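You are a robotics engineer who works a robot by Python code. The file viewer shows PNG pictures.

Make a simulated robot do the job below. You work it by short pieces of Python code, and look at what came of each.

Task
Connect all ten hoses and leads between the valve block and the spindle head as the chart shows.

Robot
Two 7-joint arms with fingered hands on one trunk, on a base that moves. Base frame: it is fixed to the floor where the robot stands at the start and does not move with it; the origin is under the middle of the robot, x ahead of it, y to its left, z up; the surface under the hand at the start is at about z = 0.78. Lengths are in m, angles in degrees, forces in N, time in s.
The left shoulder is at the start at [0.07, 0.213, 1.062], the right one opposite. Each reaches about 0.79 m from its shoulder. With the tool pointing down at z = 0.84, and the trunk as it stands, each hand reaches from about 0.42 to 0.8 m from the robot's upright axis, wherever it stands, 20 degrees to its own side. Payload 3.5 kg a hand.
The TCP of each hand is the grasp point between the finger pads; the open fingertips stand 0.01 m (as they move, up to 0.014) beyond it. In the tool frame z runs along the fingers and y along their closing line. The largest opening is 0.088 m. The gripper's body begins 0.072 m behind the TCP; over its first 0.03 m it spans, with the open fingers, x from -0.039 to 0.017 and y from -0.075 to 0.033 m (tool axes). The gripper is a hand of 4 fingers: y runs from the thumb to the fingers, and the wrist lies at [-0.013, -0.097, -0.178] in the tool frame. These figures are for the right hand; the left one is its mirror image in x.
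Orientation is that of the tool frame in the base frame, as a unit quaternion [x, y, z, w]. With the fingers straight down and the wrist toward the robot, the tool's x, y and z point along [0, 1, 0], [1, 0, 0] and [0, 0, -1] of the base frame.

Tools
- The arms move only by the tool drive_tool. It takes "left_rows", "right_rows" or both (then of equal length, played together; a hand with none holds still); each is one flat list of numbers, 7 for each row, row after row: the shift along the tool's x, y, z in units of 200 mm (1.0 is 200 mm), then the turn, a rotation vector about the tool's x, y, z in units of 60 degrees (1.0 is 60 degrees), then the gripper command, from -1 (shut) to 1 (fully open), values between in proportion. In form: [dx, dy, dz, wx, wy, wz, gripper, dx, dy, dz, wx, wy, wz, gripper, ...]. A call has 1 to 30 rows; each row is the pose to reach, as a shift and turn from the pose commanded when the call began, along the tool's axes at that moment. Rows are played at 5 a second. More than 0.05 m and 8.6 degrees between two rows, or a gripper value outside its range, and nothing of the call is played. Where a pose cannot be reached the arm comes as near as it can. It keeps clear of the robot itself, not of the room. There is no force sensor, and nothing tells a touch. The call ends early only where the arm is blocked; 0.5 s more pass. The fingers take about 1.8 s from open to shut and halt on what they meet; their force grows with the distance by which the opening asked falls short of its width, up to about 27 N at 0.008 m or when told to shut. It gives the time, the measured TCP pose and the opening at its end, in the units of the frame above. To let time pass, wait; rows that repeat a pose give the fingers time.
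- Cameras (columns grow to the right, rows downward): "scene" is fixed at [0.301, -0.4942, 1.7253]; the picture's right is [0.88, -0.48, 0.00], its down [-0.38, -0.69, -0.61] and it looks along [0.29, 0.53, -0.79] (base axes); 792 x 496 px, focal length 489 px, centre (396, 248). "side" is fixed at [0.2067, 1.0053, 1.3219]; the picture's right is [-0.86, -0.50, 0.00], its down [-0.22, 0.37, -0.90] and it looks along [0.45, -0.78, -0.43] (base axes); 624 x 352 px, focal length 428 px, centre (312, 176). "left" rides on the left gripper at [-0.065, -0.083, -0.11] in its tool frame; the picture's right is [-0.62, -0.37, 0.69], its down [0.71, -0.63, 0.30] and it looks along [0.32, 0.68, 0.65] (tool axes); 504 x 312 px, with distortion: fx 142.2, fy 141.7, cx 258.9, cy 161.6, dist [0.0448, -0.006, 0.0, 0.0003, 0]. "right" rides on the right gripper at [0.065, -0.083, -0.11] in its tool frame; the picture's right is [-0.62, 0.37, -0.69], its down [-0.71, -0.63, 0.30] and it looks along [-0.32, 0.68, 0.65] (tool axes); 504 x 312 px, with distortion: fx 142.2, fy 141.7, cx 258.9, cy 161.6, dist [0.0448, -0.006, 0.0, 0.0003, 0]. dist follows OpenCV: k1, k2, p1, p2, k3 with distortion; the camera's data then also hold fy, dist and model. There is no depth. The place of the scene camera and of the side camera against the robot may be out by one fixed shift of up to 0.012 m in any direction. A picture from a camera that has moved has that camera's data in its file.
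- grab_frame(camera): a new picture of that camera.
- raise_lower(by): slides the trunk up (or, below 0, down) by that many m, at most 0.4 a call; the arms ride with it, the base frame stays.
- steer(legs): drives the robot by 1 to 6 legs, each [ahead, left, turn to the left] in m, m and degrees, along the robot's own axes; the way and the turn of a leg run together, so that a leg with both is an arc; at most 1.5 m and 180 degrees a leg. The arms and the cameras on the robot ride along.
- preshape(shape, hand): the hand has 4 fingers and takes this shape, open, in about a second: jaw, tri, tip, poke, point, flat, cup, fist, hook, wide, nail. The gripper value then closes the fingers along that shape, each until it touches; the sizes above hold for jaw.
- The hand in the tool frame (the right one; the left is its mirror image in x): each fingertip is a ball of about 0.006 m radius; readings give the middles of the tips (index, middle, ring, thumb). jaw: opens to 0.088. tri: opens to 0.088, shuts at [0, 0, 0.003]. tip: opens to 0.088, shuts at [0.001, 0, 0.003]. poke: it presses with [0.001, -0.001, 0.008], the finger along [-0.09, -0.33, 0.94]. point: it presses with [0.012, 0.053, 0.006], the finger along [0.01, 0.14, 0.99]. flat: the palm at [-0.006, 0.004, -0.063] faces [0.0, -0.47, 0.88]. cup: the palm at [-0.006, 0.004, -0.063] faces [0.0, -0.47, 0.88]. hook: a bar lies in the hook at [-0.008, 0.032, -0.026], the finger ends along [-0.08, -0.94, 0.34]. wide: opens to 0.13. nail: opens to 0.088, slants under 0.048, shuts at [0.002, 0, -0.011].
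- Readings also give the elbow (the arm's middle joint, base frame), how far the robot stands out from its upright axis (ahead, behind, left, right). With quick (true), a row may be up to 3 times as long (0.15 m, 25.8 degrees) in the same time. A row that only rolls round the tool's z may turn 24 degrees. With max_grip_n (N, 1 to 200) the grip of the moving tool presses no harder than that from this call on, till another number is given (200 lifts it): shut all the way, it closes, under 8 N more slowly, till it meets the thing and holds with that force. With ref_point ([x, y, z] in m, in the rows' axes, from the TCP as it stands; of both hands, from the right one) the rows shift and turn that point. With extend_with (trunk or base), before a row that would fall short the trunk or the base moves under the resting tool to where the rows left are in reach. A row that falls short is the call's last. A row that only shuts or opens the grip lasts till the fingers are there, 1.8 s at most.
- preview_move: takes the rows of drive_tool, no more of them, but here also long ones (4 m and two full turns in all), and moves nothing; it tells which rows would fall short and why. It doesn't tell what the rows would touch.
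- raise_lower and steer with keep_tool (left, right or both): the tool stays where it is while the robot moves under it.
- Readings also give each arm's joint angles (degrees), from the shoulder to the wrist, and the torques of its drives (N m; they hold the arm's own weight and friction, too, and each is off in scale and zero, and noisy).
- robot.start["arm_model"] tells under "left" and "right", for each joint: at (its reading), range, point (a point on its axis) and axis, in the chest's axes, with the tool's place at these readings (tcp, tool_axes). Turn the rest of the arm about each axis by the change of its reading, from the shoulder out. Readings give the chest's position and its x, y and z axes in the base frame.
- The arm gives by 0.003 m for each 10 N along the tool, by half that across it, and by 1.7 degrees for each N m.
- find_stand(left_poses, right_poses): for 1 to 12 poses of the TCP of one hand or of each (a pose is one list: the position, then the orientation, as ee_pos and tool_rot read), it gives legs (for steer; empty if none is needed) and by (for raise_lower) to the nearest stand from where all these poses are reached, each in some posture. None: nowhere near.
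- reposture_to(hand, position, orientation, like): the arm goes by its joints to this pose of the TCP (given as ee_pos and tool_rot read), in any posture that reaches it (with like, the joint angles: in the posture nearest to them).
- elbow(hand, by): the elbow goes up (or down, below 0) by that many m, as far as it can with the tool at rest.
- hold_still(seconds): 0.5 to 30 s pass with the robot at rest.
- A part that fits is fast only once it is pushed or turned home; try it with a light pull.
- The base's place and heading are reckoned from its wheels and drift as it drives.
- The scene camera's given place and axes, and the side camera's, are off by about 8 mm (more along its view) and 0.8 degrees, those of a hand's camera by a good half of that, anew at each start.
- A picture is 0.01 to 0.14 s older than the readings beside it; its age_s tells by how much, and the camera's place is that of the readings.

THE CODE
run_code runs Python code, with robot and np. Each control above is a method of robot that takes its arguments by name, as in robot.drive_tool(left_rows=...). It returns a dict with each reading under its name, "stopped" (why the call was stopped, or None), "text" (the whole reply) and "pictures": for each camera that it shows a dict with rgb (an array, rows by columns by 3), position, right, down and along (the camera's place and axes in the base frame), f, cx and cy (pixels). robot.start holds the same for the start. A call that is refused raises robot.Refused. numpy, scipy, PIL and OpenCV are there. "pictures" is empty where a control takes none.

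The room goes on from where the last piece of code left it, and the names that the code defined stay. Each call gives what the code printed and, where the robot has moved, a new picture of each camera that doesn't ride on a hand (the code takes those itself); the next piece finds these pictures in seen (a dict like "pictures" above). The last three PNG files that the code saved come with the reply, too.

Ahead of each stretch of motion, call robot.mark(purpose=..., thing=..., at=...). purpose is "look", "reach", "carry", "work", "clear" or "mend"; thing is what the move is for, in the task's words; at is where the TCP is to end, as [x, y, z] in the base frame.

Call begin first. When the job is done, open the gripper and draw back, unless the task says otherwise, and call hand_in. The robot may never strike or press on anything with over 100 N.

Request:
begin()

```text
The code runs in /workdir/runs/start0.
time_s: 0.0
left_ee_pos: [0.5325, 0.2106, 1.1247]
left_tool_rot: [0.707, 0.708, -0.001, -0.001]
left_opening: 0.0876
left_shape: jaw
left_fingertips: [[-0.0055, 0.0486, 0.002], [0.0087, 0.05, 0.0029], [0.0237, 0.0494, -0.0001], [0.0, -0.0495, 0.0014]]
left_joint angles: [161.8, 24.5, 37.7, 91.7, 52.9, -30.2, -27.4]
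left_joint torques: [7.2, -2.66, 3.31, -6.57, -0.37, 0.29, 0.04]
left_elbow: [0.1769, 0.3192, 1.3172]
right_ee_pos: [0.5182, -0.2598, 1.0398]
right_tool_rot: [0.707, 0.707, -0.001, -0.001]
right_opening: 0.0878
right_shape: jaw
right_fingertips: [[0.0047, 0.0497, 0.0019], [-0.0087, 0.05, 0.0022], [-0.023, 0.0497, -0.0001], [-0.0002, -0.0499, 0.0008]]
right_joint angles: [169.1, 3.0, -9.9, 109.9, -5.8, -22.2, -6.7]
right_joint torques: [7.1, -0.59, 0.26, -5.41, -0.14, 0.35, -0.06]
right_elbow: [0.1508, -0.2323, 1.3458]
trunk travel left (down, up): [-0.625, 0.215]
robot x, y, heading: [0.0007, 0.0031, 0.0]
stands out: [0.596, 0.265, 0.395, 0.311]
chest position: [0.0031, -0.0004, 1.0615]
chest axes: [[1.0, 0.0, -0.0026], [0.0, 1.0, -0.0001], [0.0026, 0.0001, 1.0]]
at 0 s; pictures: scene, side
```

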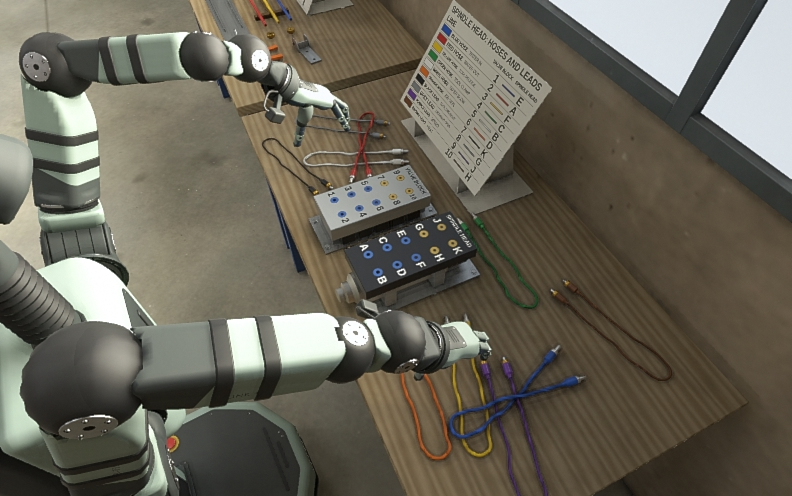

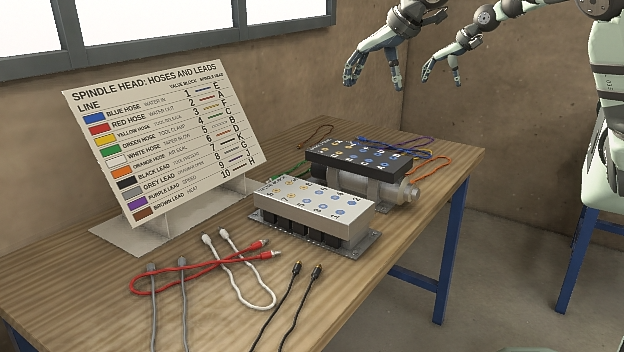

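```python
import numpy as np, cv2, os
from PIL import Image
print(os.getcwd())
print(robot.start.keys())
P=robot.start['pictures']
for k,v in P.items():
    print(k,{a:(b if a!='rgb' else b.shape) for a,b in v.items()})
def save(name,rgb,box=None,s=1):
    if box is not None:
        x0,y0,x1,y1=box; rgb=rgb[y0:y1,x0:x1]
    im=cv2.resize(rgb,None,fx=s,fy=s,interpolation=cv2.INTER_CUBIC) if s!=1 else rgb
    Image.fromarray(im).save(name)
save('a.png',P['side']['rgb'],(50,50,290,240),5)
save('b.png',P['scene']['rgb'],(390,0,570,200),5)
L=robot.grab_frame(camera='left'); R=robot.grab_frame(camera='right')
print(L.keys()); print(L['text'])
save('c.png',np.vstack([L['pictures']['left']['rgb'],R['pictures']['right']['rgb']]),None,2)
print({a:(b if a!='rgb' else b.shape) for a,b in L['pictures']['left'].items()})
print(robot.start['arm_model'])
```

```text
/workdir/runs/start0
dict_keys(['stopped', 'text', 'time_s', 'left_ee_pos', 'left_tool_rot', 'left_opening', 'left_shape', 'left_fingertips', 'left_joint angles', 'left_joint torques', 'left_elbow', 'right_ee_pos', 'right_tool_rot', 'right_opening', 'right_shape', 'right_fingertips', 'right_joint angles', 'right_joint torques', 'right_elbow', 'trunk travel left (down, up)', 'robot x, y, heading', 'stands out', 'chest position', 'chest axes', 'pictures', 'arm_model'])
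scene {'position': array([ 0.301 , -0.4942,  1.7253]), 'right': array([ 0.8755, -0.4832,  0.    ]), 'down': array([-0.3833, -0.6945, -0.609 ]), 'along': array([ 0.2942,  0.5332, -0.7932]), 'f': 489.0, 'cx': 396.0, 'cy': 248.0, 'age_s': 0.089, 'rgb': (496, 792, 3)}
right {'position': array([ 0.4353, -0.1922,  1.1483]), 'right': array([ 0.3692, -0.6192,  0.693 ]), 'down': array([-0.63  , -0.715 , -0.3031]), 'along': array([ 0.6832, -0.3247, -0.654 ]), 'f': 142.2, 'cx': 258.9, 'cy': 161.6, 'fy': 141.7, 'dist': array([ 0.0448, -0.006 ,  0.    ,  0.0003,  0.    ]), 'model': 'radial', 'age_s': 0.083, 'rgb': (312, 504, 3)}
left {'position': array([0.4498, 0.1433, 1.2354]), 'right': array([-0.3699, -0.6189, -0.693 ]), 'down': array([-0.6291,  0.7156, -0.3033]), 'along': array([ 0.6836,  0.3238, -0.6541]), 'f': 142.2, 'cx': 258.9, 'cy': 161.6, 'fy': 141.7, 'dist': array([ 0.0448, -0.006 ,  0.    ,  0.0003,  0.    ]), 'model': 'radial', 'age_s': 0.083, 'rgb': (312, 504, 3)}
side {'position': array([0.2067, 1.0053, 1.3219]), 'right': array([-0.8648, -0.502 ,  0.    ]), 'down': array([-0.2162,  0.3724, -0.9025]), 'along': array([ 0.4531, -0.7806, -0.4306]), 'f': 427.6, 'cx': 312.0, 'cy': 176.0, 'age_s': 0.081, 'rgb': (352, 624, 3)}
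dict_keys(['stopped', 'text', 'taken', 'pictures'])
taken
{'position': array([0.4498, 0.1433, 1.2354]), 'right': array([-0.3699, -0.6189, -0.693 ]), 'down': array([-0.6291,  0.7156, -0.3033]), 'along': array([ 0.6836,  0.3238, -0.6541]), 'f': 142.2, 'cx': 258.9, 'cy': 161.6, 'fy': 141.7, 'dist': array([ 0.0448, -0.006 ,  0.    ,  0.0003,  0.    ]), 'model': 'radial', 'age_s': 0.083, 'rgb': (312, 504, 3)}
{'left': {'at': [161.85, 24.52, 37.71, 91.73, 52.95, -30.21, -27.42], 'range': [[-66.0, 170.0], [-23.0, 147.0], [-147.0, 147.0], [2.0, 144.0], [-84.0, 84.0], [-115.0, 115.0], [-172.0, 172.0]], 'point': [[0.0672, 0.1453, 0.0004], [0.0672, 0.2128, 0.0004], [0.0921, 0.2495, 0.077], [0.1742, 0.3191, 0.2556], [0.3652, 0.2046, 0.2741], [0.4288, 0.2213, 0.2439], [0.462, 0.2213, 0.2001]], 'axis': [[0.0, -1.0, -0.0001], [-0.951, 0.0, 0.3091], [-0.2812, -0.4149, -0.8653], [0.4802, 0.7199, -0.5012], [0.3062, 0.3978, 0.8648], [0.3666, -0.8877, 0.2786], [-0.6052, -0.0001, 0.7961]], 'slides': [False, False, False, False, False, False, False], 'tcp': [0.5264, 0.2088, 0.0665], 'tool_axes': [[0.0, 1.0, 0.0002], [1.0, 0.0, 0.0042], [0.0042, 0.0002, -1.0]]}, 'right': {'at': [169.08, 2.99, -9.9, 109.89, -5.78, -22.15, -6.66], 'range': [[-66.0, 170.0], [-23.0, 147.0], [-147.0, 147.0], [2.0, 144.0], [-84.0, 84.0], [-115.0, 115.0], [-172.0, 172.0]], 'point': [[0.0672, -0.1455, 0.0003], [0.0672, -0.213, 0.0003], [0.0837, -0.2176, 0.0872], [0.1502, -0.2334, 0.2842], [0.352, -0.2683, 0.1949], [0.4141, -0.2715, 0.1579], [0.4474, -0.2715, 0.1141]], 'axis': [[0.0, -1.0, -0.0001], [0.9824, 0.0, -0.1868], [0.1866, -0.0522, 0.9811], [0.1785, 0.9838, 0.0184], [-0.5041, 0.1075, -0.8569], [-0.0925, -0.9932, -0.0702], [0.6051, -0.0001, -0.7961]], 'slides': [False, False, False, False, False, False, False],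 'tcp': [0.5117, -0.2589, -0.0195], 'tool_axes': [[0.0002, 1.0, 0.0], [1.0, -0.0002, 0.0042], [0.0042, 0.0, -1.0]]}}
at 0 s; pictures: a.png, b.png, c.png
```

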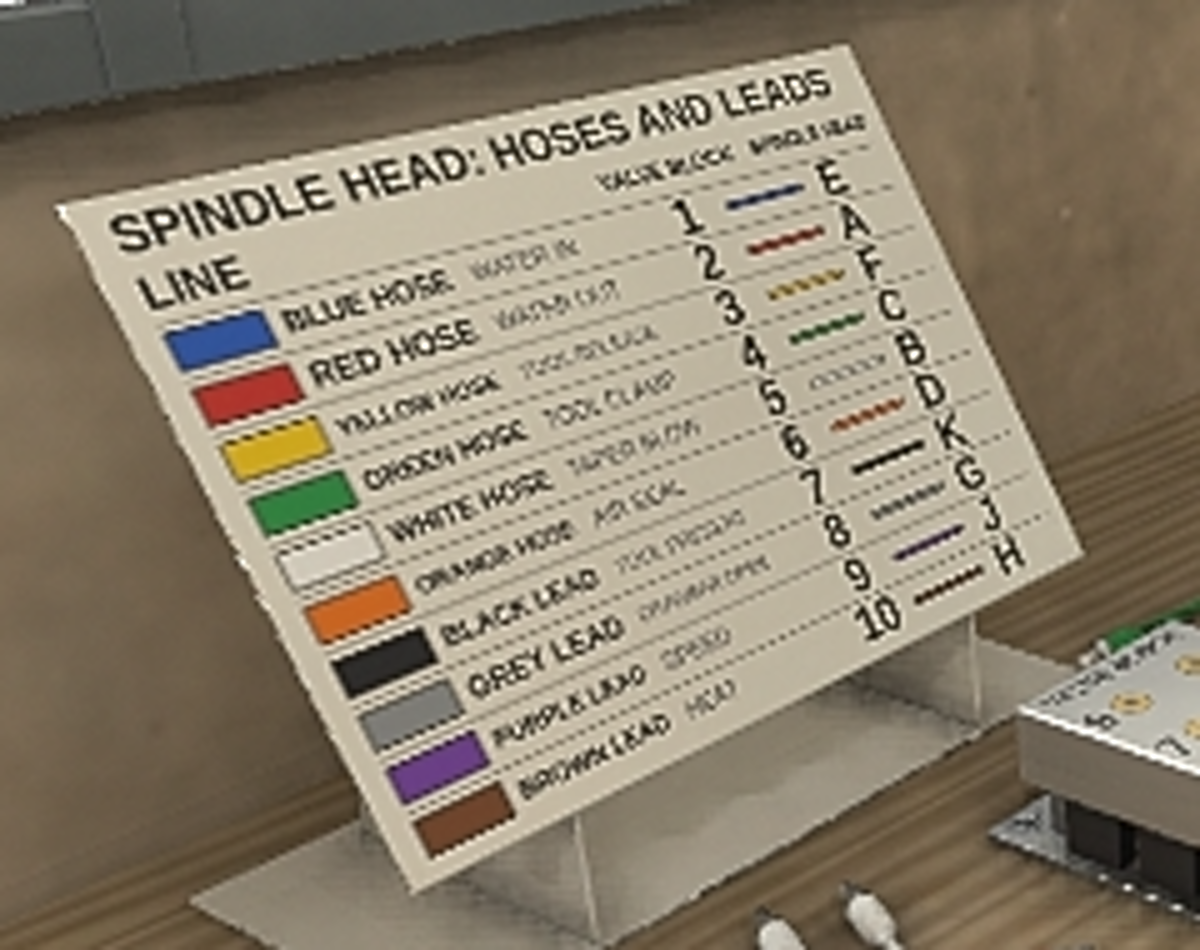

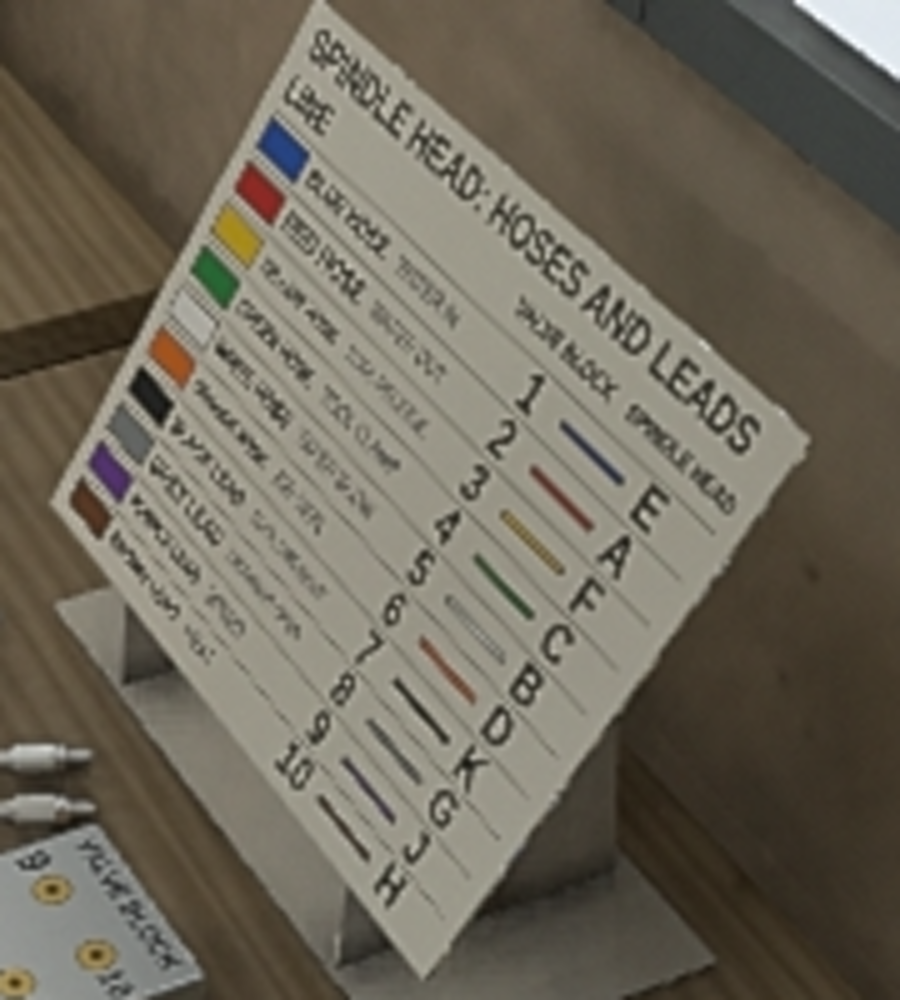

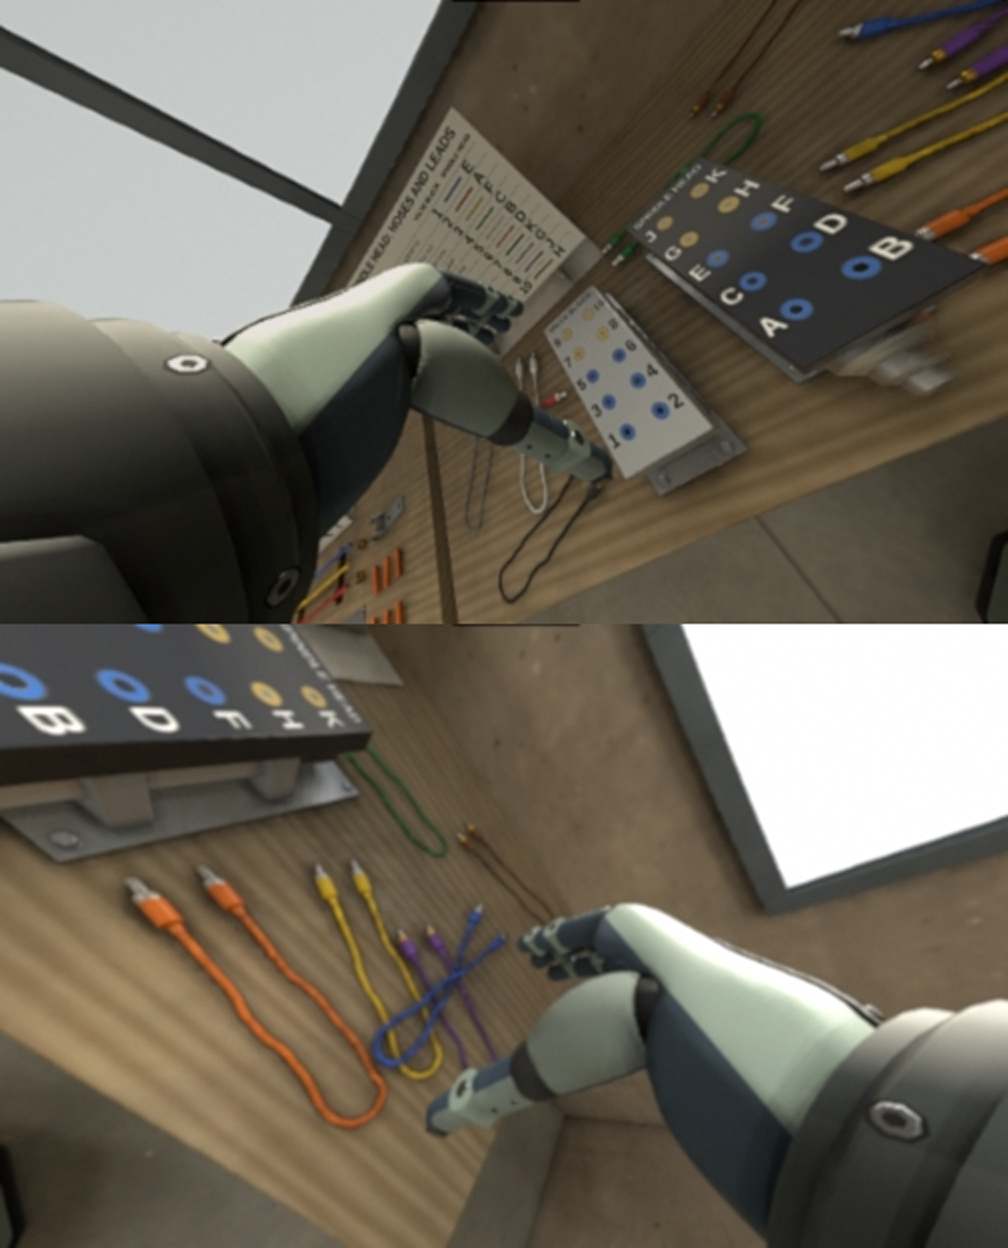

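```python
save('a.png',P['scene']['rgb'],(250,90,500,330),5)
save('b.png',P['scene']['rgb'],(380,200,700,496),4)
save('c.png',P['side']['rgb'],(110,110,470,352),4)
```

```text
at 0 s; pictures: a.png, b.png, c.png
```

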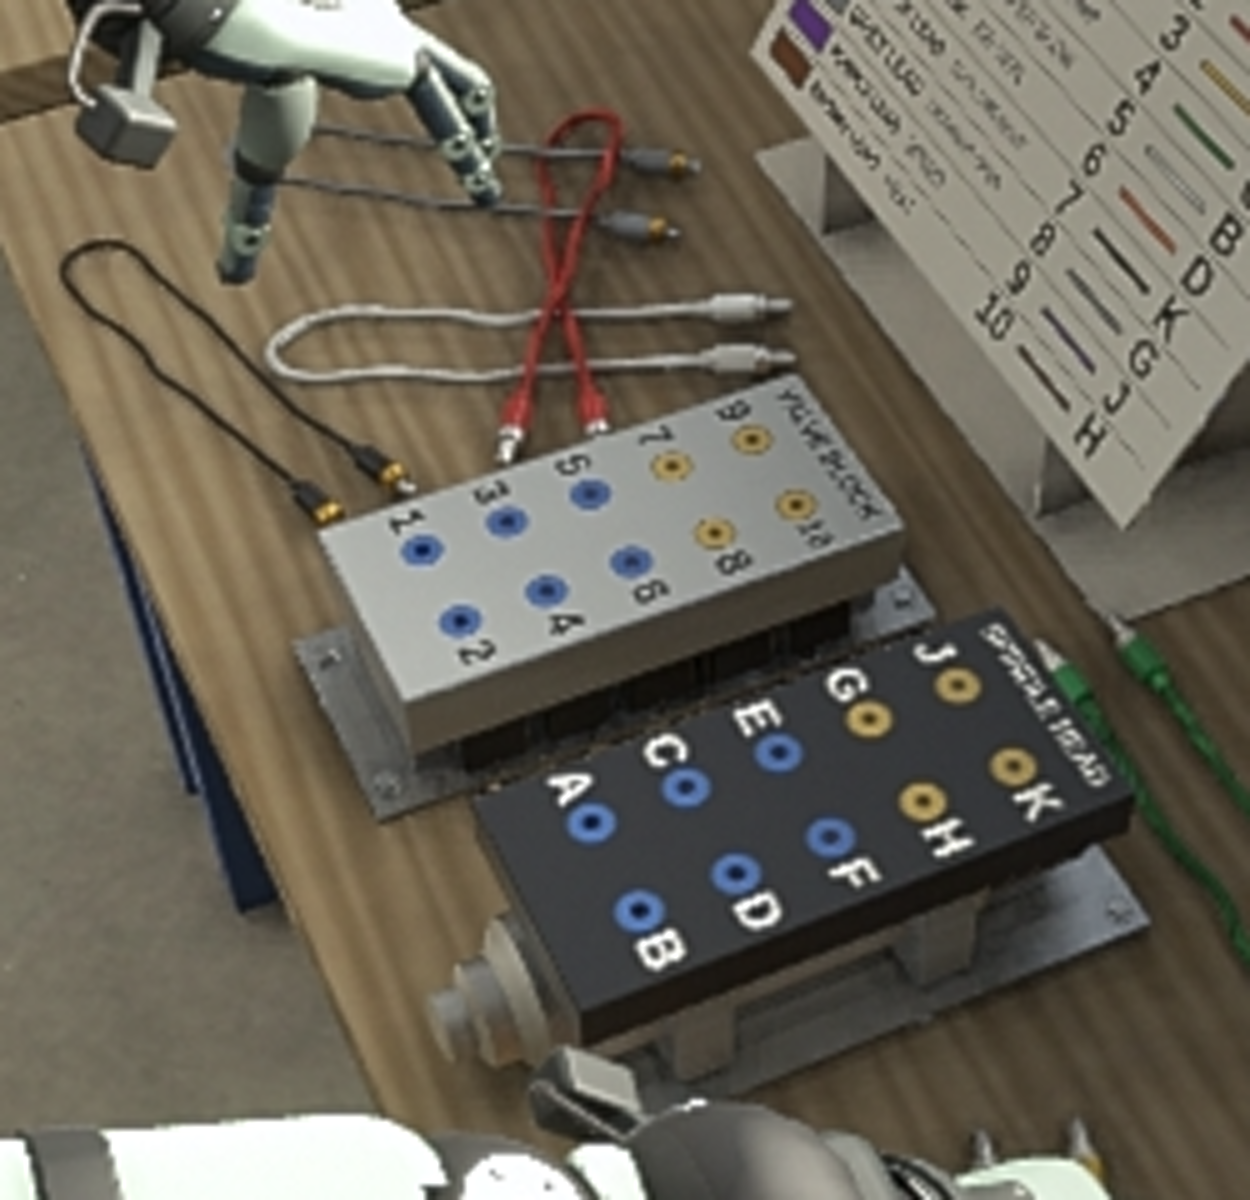

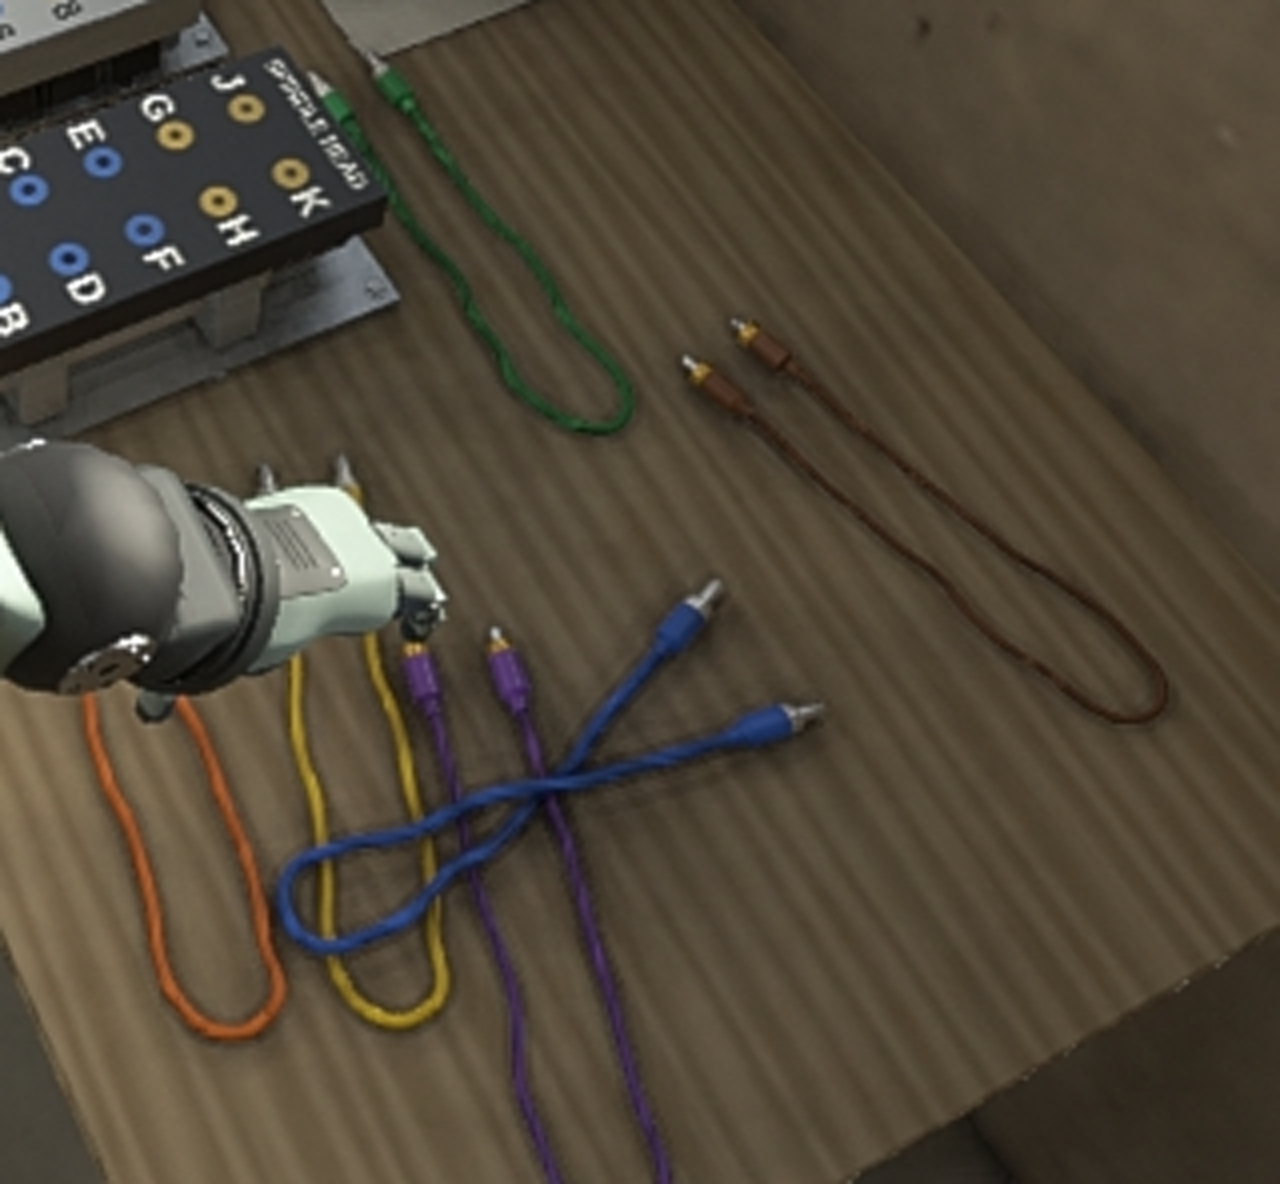

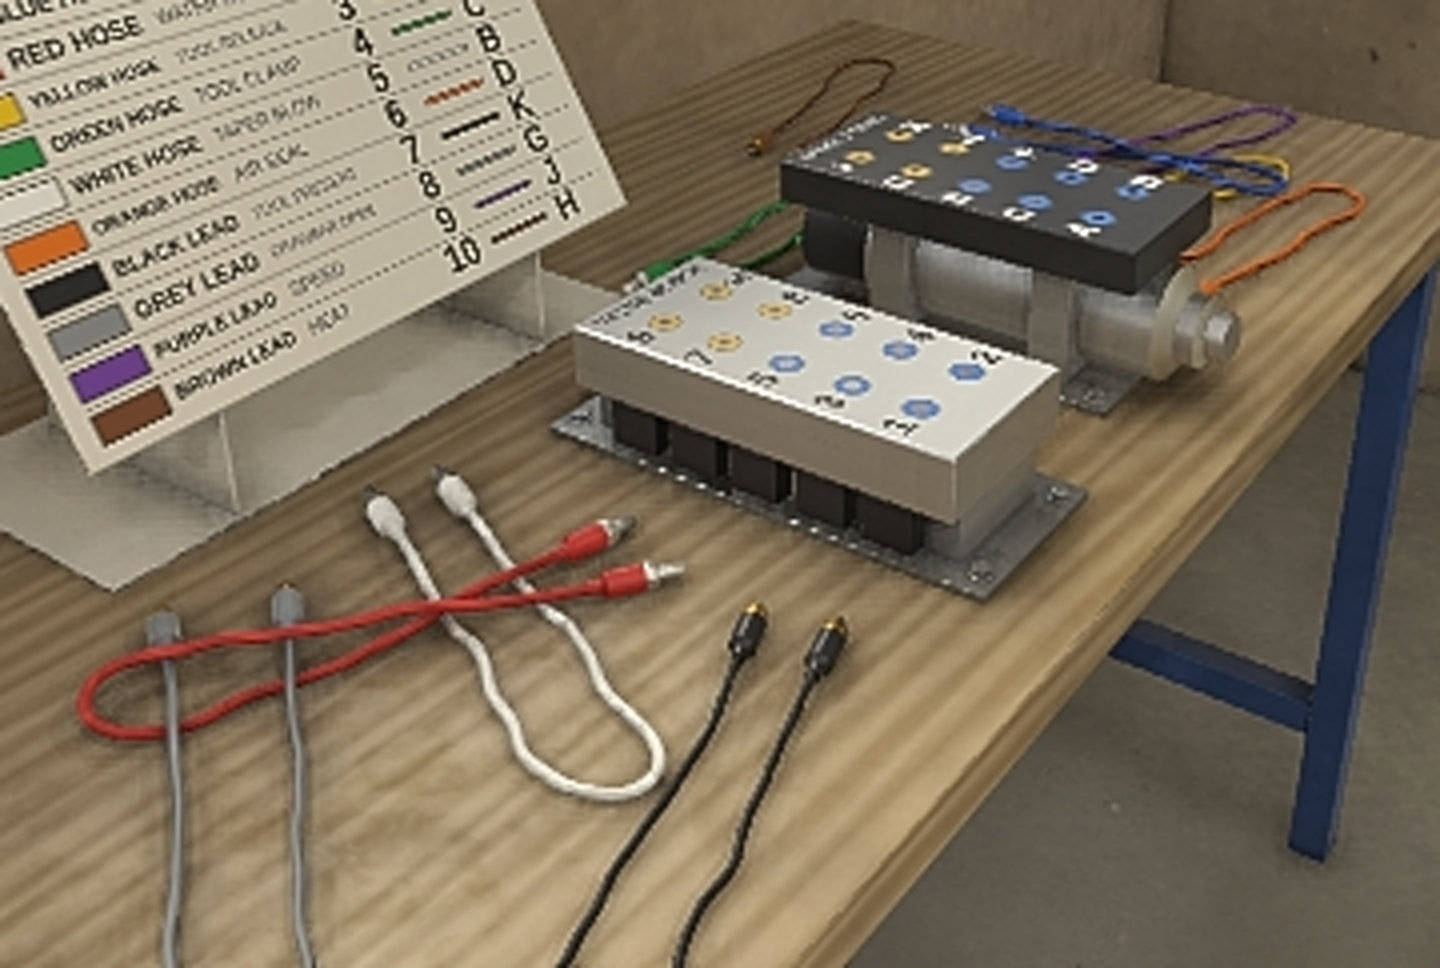

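```python
from scipy.spatial.transform import Rotation as Rot
from scipy.optimize import least_squares
np.set_printoptions(precision=4,suppress=True,linewidth=170)
def camR(c): 
    M=np.array([c['right'],c['down'],c['along']],float).T
    u,s,vt=np.linalg.svd(M); return u@vt
def proj(c,X):
    X=np.atleast_2d(X); Y=(X-c['position'])@camR(c)
    x=Y[:,0]/Y[:,2]; y=Y[:,1]/Y[:,2]
    if 'dist' in c:
        k1,k2,p1,p2,k3=c['dist']; r2=x*x+y*y; d=1+k1*r2+k2*r2**2+k3*r2**3
        x,y=x*d+2*p1*x*y+p2*(r2+2*x*x), y*d+p1*(r2+2*y*y)+2*p2*x*y
    return np.stack([c['f']*x+c['cx'],c.get('fy',c['f'])*y+c['cy']],1)
def ray(c,uv):
    uv=np.atleast_2d(np.array(uv,float)); xd=(uv[:,0]-c['cx'])/c['f']; yd=(uv[:,1]-c['cy'])/c.get('fy',c['f'])
    x,y=xd.copy(),yd.copy()
    if 'dist' in c:
        k1,k2,p1,p2,k3=c['dist']
        for i in range(40):
            r2=x*x+y*y; d=1+k1*r2+k2*r2**2+k3*r2**3
            x,y=(xd-2*p1*x*y-p2*(r2+2*x*x))/d,(yd-p1*(r2+2*y*y)-2*p2*x*y)/d
    D=np.stack([x,y,np.ones_like(x)],1)@camR(c).T
    return D/np.linalg.norm(D,axis=1,keepdims=True)
def onz(c,uv,z):
    D=ray(c,uv); t=(z-c['position'][2])/D[:,2]; return c['position']+D*t[:,None]
def tri(obs):
    A=np.zeros((3,3));b=np.zeros(3)
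    for c,uv in obs:
        d=ray(c,uv)[0]; M=np.eye(3)-np.outer(d,d); A+=M;b+=M@c['position']
    X=np.linalg.solve(A,b); return X,[proj(c,X)[0]-uv for c,uv in obs]
# crop pixel -> image pixel (integer = pixel centre)
def uc(p,box,s): return np.array([box[0]+(p[0]+.5)/s-.5, box[1]+(p[1]+.5)/s-.5])
names=['1','2','3','4','5','6','7','8','9','10','A','B','C','D','E','F','G','H','J','K']
sc={'1':(422,550),'2':(460,621),'3':(507,522),'4':(546,591),'5':(590,494),'6':(631,562),'7':(672,467),'8':(715,533),'9':(752,440),'10':(796,505),'A':(591,823),'B':(639,911),'C':(686,787),'D':(736,874),'E':(779,752),'F':(830,837),'G':(870,719),'H':(923,802),'J':(958,685),'K':(1013,767)}
sd={'1':(921,409),'2':(966,371),'3':(852,385),'4':(899,349),'5':(787,363),'6':(836,329),'7':(725,342),'8':(774,310),'9':(665,322),'10':(716,290),'A':(1098,218),'B':(1132,191),'C':(1035,202),'D':(1071,176),'E':(974,187),'F':(1013,162),'G':(915,171),'H':(955,148),'J':(860,158),'K':(900,135)}
lf={'1':(628,432),'2':(660,410),'3':(609,402),'4':(638,380),'5':(593,376),'6':(619,355),'7':(579,354),'8':(603,333),'9':(567,334),'10':(589,314),'A':(796,309),'B':(861,267),'C':(753,282),'D':(806,242),'E':(717,258),'F':(763,221),'G':(689,239),'H':(729,204),'J':(665,223),'K':(700,190)}
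for n in names:
    o=[(P['scene'],uc(sc[n],(250,90),5)),(P['side'],uc(sd[n],(110,110),4)),(P['left'],uc(lf[n],(0,0),2))]
    X,r=tri(o); print(n,X,np.round(r,1).ravel())
save('a.png',P['scene']['rgb'],(430,330,600,470),7)
save('b.png',P['right']['rgb'],(40,90,290,270),5)
save('c.png',P['left']['rgb'],(230,0,504,312),4)
```

```text
1 [0.5601 0.2812 0.8573] [ 0.7  3.1 -1.1 -2.  -1.6  2.1]
2 [0.5569 0.2311 0.8579] [ 0.6  2.9 -1.  -2.1 -1.5  2.2]
3 [0.6041 0.2778 0.858 ] [ 0.7  3.  -0.9 -2.  -1.4  1.9]
4 [0.6006 0.2276 0.8587] [ 0.8  3.  -0.8 -2.1 -1.5  2.1]
5 [0.6479 0.2743 0.8585] [ 0.8  3.  -0.8 -2.1 -1.4  1.8]
6 [0.6441 0.2244 0.8591] [ 0.7  3.  -0.8 -2.2 -1.4  1.9]
7 [0.6915 0.2711 0.8589] [ 0.7  3.  -0.7 -2.  -1.3  1.7]
8 [0.6883 0.2211 0.8591] [ 0.7  3.1 -0.6 -2.2 -1.5  1.8]
9 [0.7355 0.2676 0.8593] [ 0.9  3.  -0.5 -2.1 -1.3  1.7]
10 [0.7315 0.2176 0.8602] [ 0.7  3.1 -0.4 -2.1 -1.5  1.7]
A [0.5446 0.0712 0.8952] [-0.2  3.  -1.2 -2.5 -2.1  2.9]
B [0.5409 0.0216 0.896 ] [-0.5  2.9 -1.2 -2.4 -2.7  3.2]
C [0.5879 0.0685 0.8955] [-0.5  3.2 -1.1 -2.4 -2.2  2.3]
D [0.5843 0.0187 0.8963] [-0.7  2.9 -1.2 -2.3 -2.   2.6]
E [0.6321 0.0653 0.8959] [-0.3  3.2 -1.1 -2.5 -1.7  2.4]
F [0.6275 0.0155 0.8969] [-0.7  3.1 -1.3 -2.5 -1.7  2.6]
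G [0.6757 0.0618 0.8963] [-0.3  3.1 -0.7 -2.3 -1.8  2.1]
H [0.6712 0.0121 0.897 ] [-0.7  3.2 -0.9 -2.4 -1.9  2.3]
J [0.7189 0.0589 0.8964] [-0.3  3.4 -0.7 -2.5 -1.7  2.1]
K [0.7147 0.0092 0.8971] [-0.6  3.2 -0.8 -2.3 -1.8  2.2]
at 0 s; pictures: a.png, b.png, c.png
```

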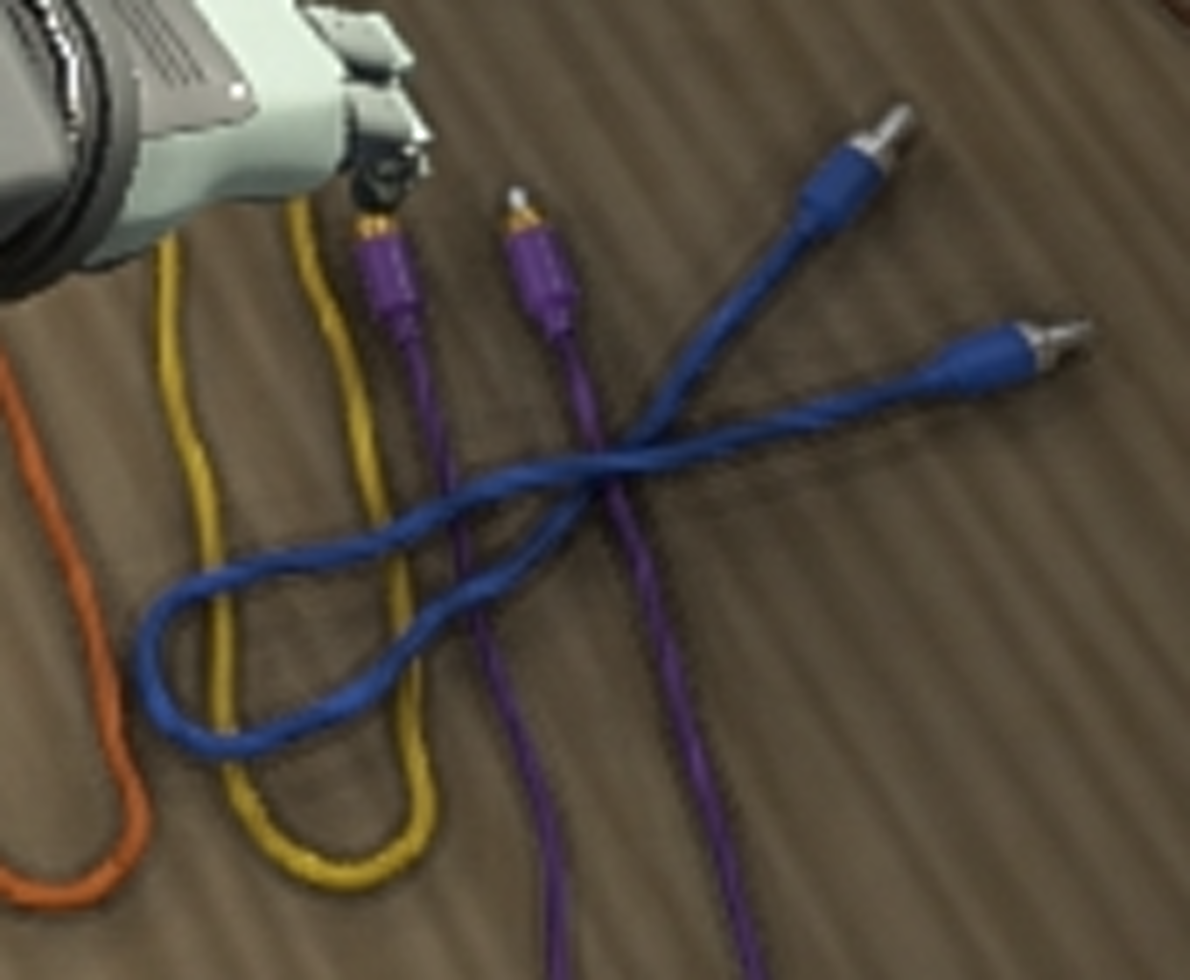

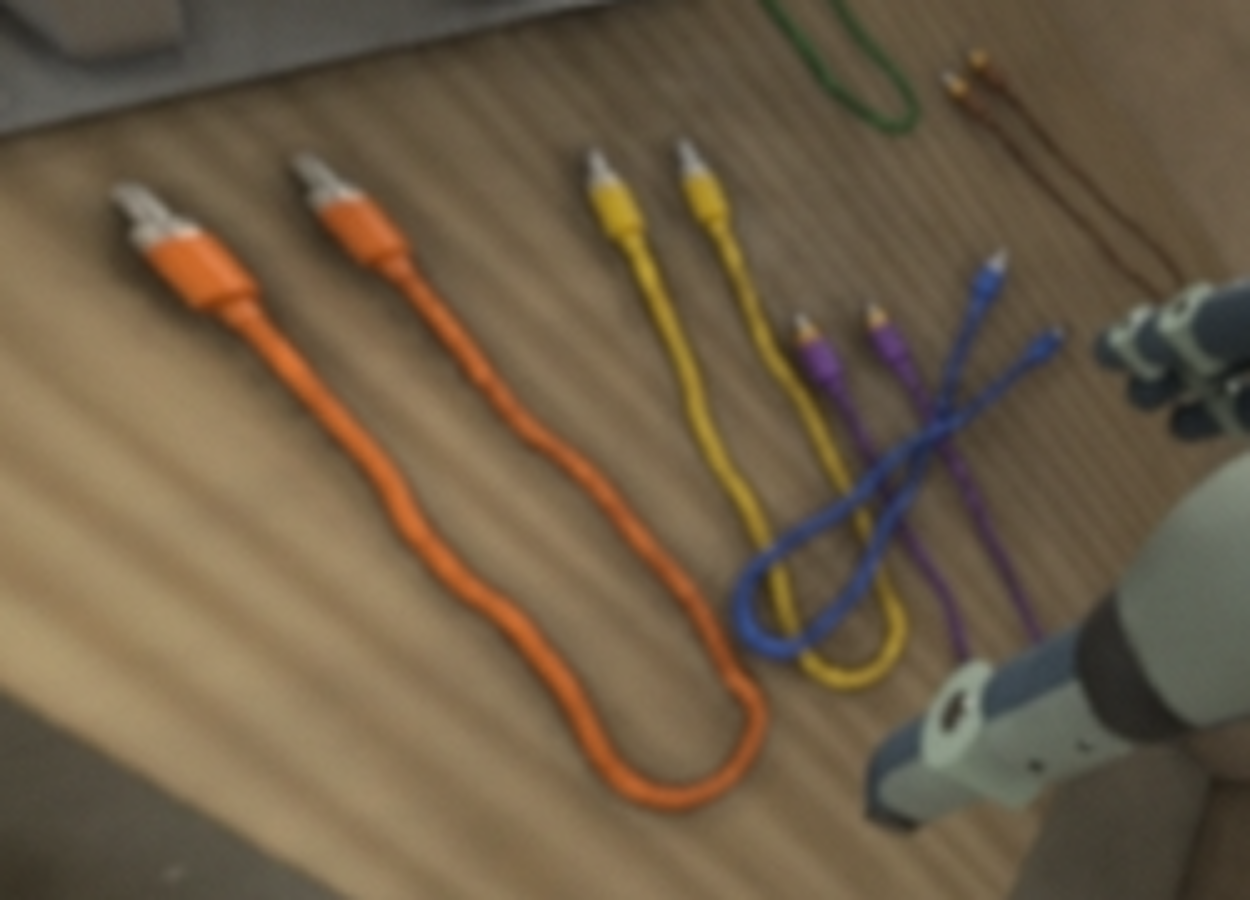

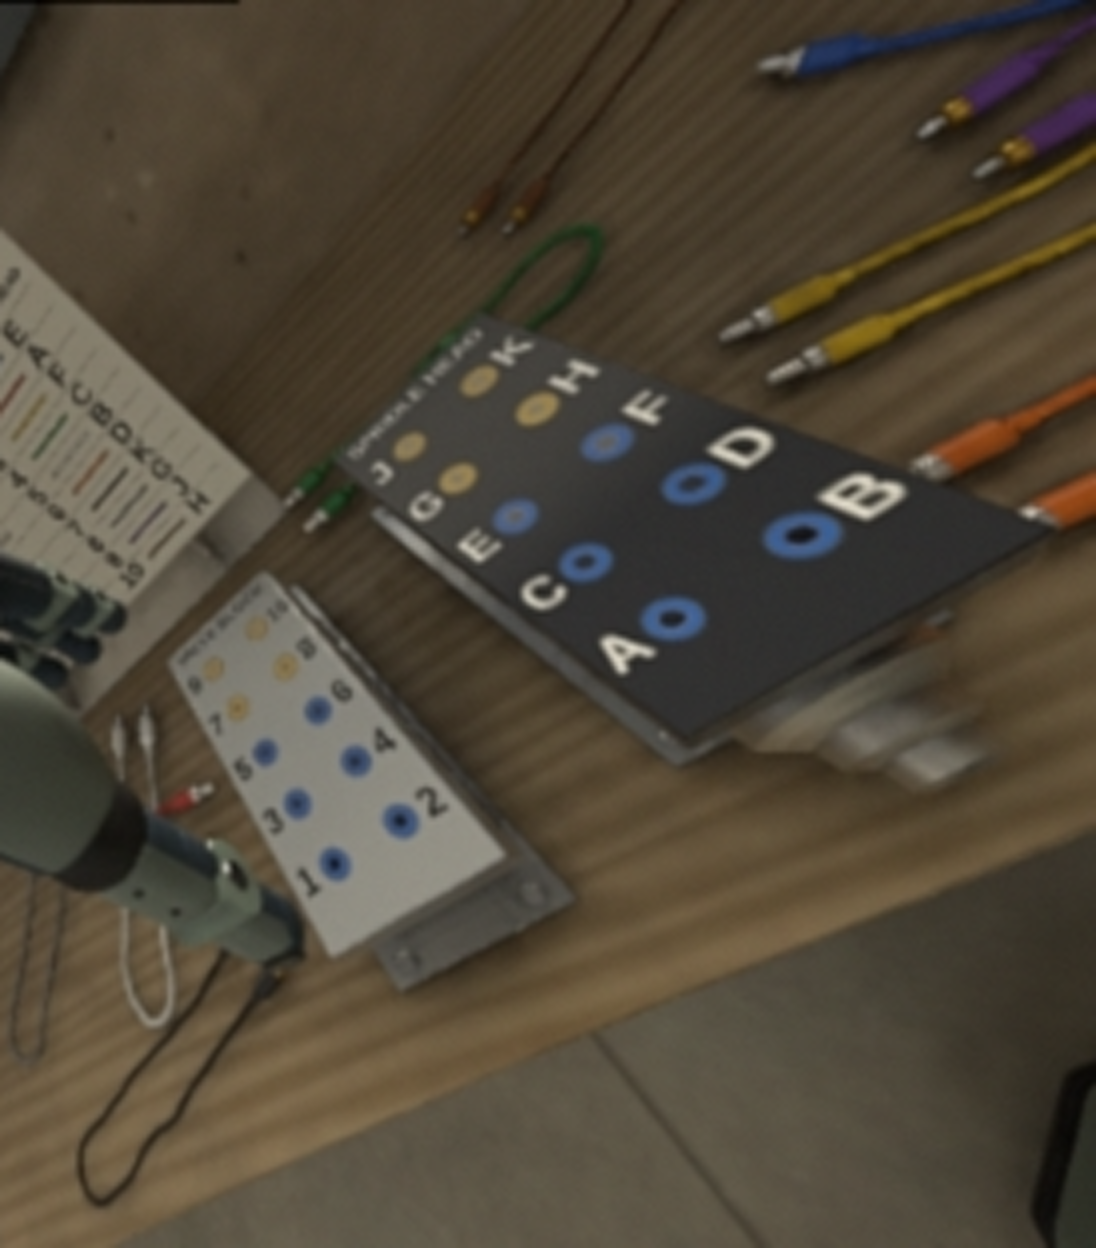

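```python
def refine(rgb,uv,r=5,kind=None):
    # colour-weighted centroid of a socket ring
    im=rgb.astype(float); 
    for it in range(3):
        x0,y0=int(round(uv[0])),int(round(uv[1]))
        R_=int(r)+2
        ys,xs=np.mgrid[y0-R_:y0+R_+1,x0-R_:x0+R_+1]
        ok=(xs>=0)&(ys>=0)&(xs<im.shape[1])&(ys<im.shape[0])
        p=im[np.clip(ys,0,im.shape[0]-1),np.clip(xs,0,im.shape[1]-1)]
        w=(p[...,2]-p[...,0]) if kind=='b' else (p[...,0]-p[...,2])
        d=np.hypot(xs-uv[0],ys-uv[1])
        bg=np.median(w[(d>r)&ok]); w=np.clip(w-bg,0,None)*(d<=r)*ok
        w=np.clip(w-0.2*w.max(),0,0.5*w.max())
        uv=np.array([(w*xs).sum(),(w*ys).sum()])/w.sum()
    return uv
kind={n:('b' if n in '1 2 3 4 5 6 A B C D E F'.split() else 'g') for n in names}
O0={}
for n in names:
    O0['scene',n]=refine(P['scene']['rgb'],uc(sc[n],(250,90),5),6.5,kind[n])
    O0['side',n]=refine(P['side']['rgb'],uc(sd[n],(110,110),4),6,kind[n])
    O0['left',n]=refine(P['left']['rgb'],uc(lf[n],(0,0),2),{'B':12,'D':10,'A':10,'C':9,'F':8}.get(n,6.5),kind[n])
rt={'D':(124,686-624),'F':(205,690-624),'H':(265,693-624),'K':(313,696-624),'J':(268,639-624)}
for n in rt: O0['right',n]=refine(P['right']['rgb'],uc(rt[n],(0,0),2),{'D':16,'F':12}.get(n,9),kind[n])
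def topview(c,z=0.785,xr=(0.38,1.05),yr=(-0.72,0.78),res=0.001):
    xs=np.arange(xr[1],xr[0],-res); ys=np.arange(yr[1],yr[0],-res)
    Y,X=np.meshgrid(ys,xs)
    uv=proj(c,np.stack([X.ravel(),Y.ravel(),np.full(X.size,z)],1)).astype(np.float32)
    im=cv2.remap(c['rgb'],uv[:,0].reshape(X.shape),uv[:,1].reshape(X.shape),cv2.INTER_CUBIC)
    im=np.ascontiguousarray(im)
    st=0.1 if res>0.0005 else 0.05
    for x in np.arange(np.ceil(xr[0]/st)*st,xr[1],st):
        r=int(round((xr[1]-x)/res)); cv2.line(im,(0,r),(14,r),(255,255,0),1); cv2.putText(im,'%.2f'%x,(16,r+4),0,0.45,(255,255,0),1)
        for y in np.arange(np.ceil(yr[0]/st)*st,yr[1],st):
            cc=int(round((yr[1]-y)/res)); cv2.circle(im,(cc,r),1,(0,255,255),-1)
    for y in np.arange(np.ceil(yr[0]/st)*st,yr[1],st):
        cc=int(round((yr[1]-y)/res)); cv2.line(im,(cc,0),(cc,14),(255,255,0),1); cv2.putText(im,'%.2f'%y,(cc-18,28),0,0.45,(255,255,0),1)
    return im
save('a.png',topview(P['scene']))
save('b.png',topview(P['side']))
```

```text
at 0 s; pictures: a.png, b.png
```

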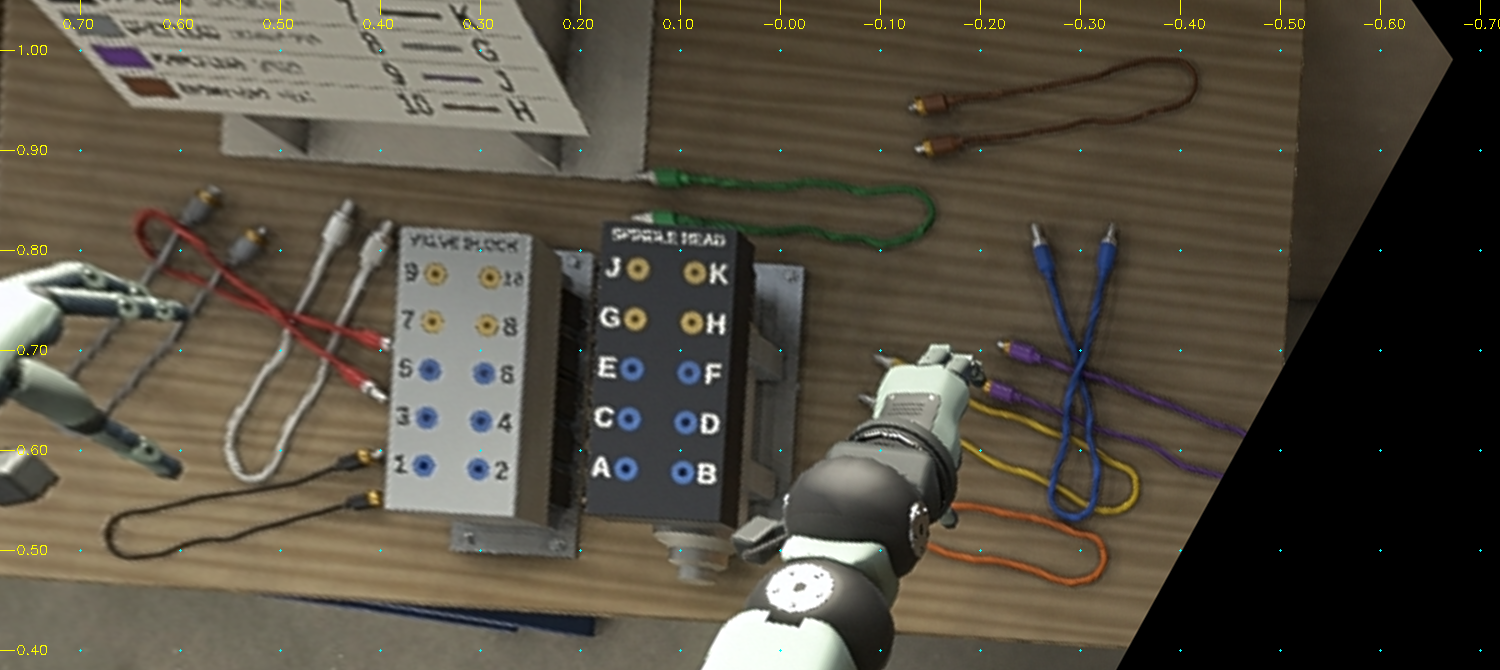

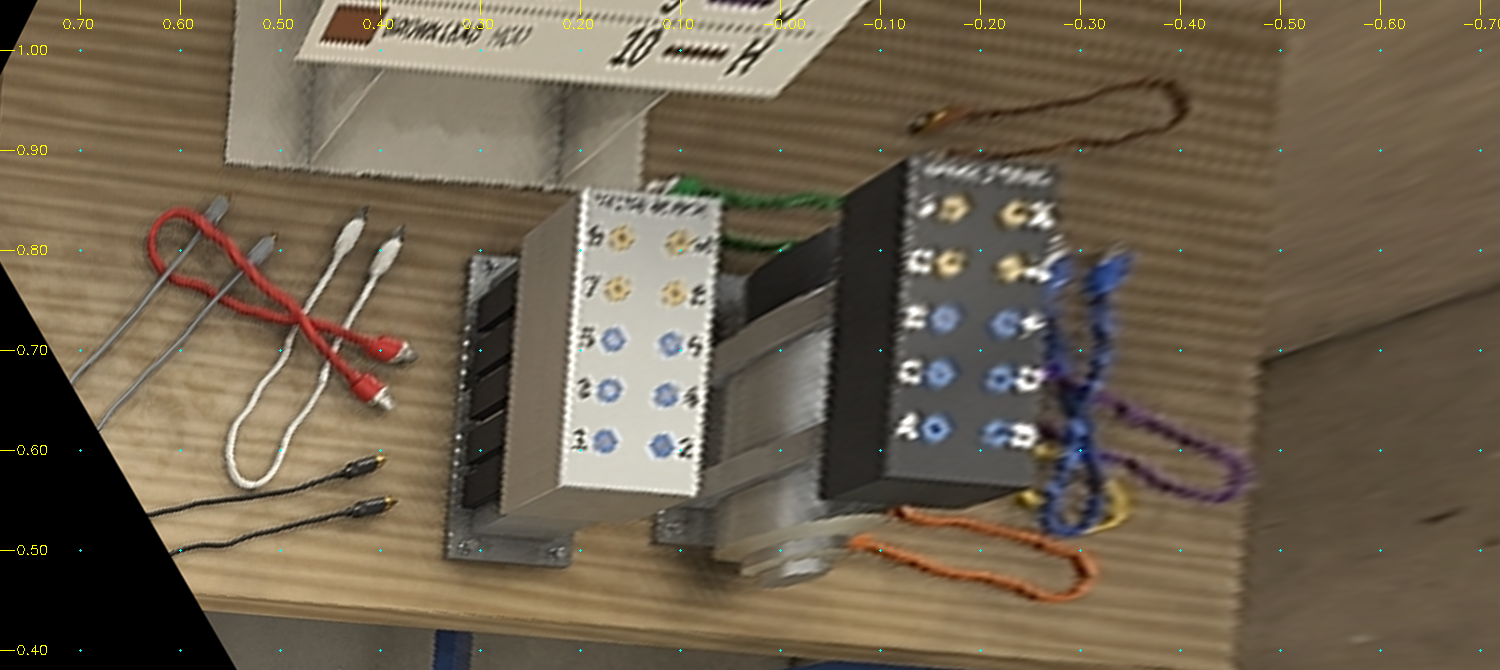

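```python
import time
AM=robot.start['arm_model']
def rodr(a,t):
    K=np.array([[0,-a[2],a[1]],[a[2],0,-a[0]],[-a[1],a[0],0]]); return np.eye(3)+np.sin(t)*K+(1-np.cos(t))*K@K
def orth(M):
    u,s,vt=np.linalg.svd(M); return u@vt
ARM={}
for h in ('left','right'):
    m=AM[h]; ax=np.array(m['axis']); ax/=np.linalg.norm(ax,axis=1,keepdims=True)
    ARM[h]=dict(at=np.radians(m['at']),lo=np.radians(np.array(m['range'])[:,0]),hi=np.radians(np.array(m['range'])[:,1]),pt=np.array(m['point']),ax=ax,tcp=np.array(m['tcp']),R=orth(np.array(m['tool_axes']).T))
def fk(h,q):
    A=ARM[h]; R=np.eye(3); t=np.zeros(3); pts=[];axs=[]
    for i in range(7):
        p=R@A['pt'][i]+t; a=R@A['ax'][i]; pts.append(p);axs.append(a)
        Q=rodr(a,q[i]-A['at'][i]); R=Q@R; t=Q@(t-p)+p
    return R@A['tcp']+t,R@A['R'],np.array(pts),np.array(axs)
def ik(h,p,R,q0,it=60,center=0.05):
    A=ARM[h]; q=q0.copy(); mid=(A['lo']+A['hi'])/2; rg=(A['hi']-A['lo'])/2
    for k in range(it):
        t,Rc,pts,axs=fk(h,q)
        e=np.r_[p-t,0.2*Rot.from_matrix(R@Rc.T).as_rotvec()]
        J=np.vstack([np.cross(axs,t-pts).T,0.2*axs.T])
        Jp=J.T@np.linalg.inv(J@J.T+1e-4*np.eye(6))
        u=(q-mid)/rg
        dq=Jp@e+(np.eye(7)-Jp@J)@(-center*6*u**5/rg)*(k<it-8)
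        n=np.abs(dq).max()
        if n>0.3: dq*=0.3/n
        q=np.clip(q+dq,A['lo'],A['hi'])
    t,Rc,pts,axs=fk(h,q)
    err=np.linalg.norm(np.r_[p-t,0.2*Rot.from_matrix(R@Rc.T).as_rotvec()])
    return q,err,np.degrees(np.min(np.minimum(q-A['lo'],A['hi']-q)))
save('a.png',P['side']['rgb'],(330,0,530,110),7)
save('b.png',P['scene']['rgb'],(235,40,365,160),8)
save('c.png',P['side']['rgb'],(120,230,290,310),8)
```

```text
at 0 s; pictures: a.png, b.png, c.png
```

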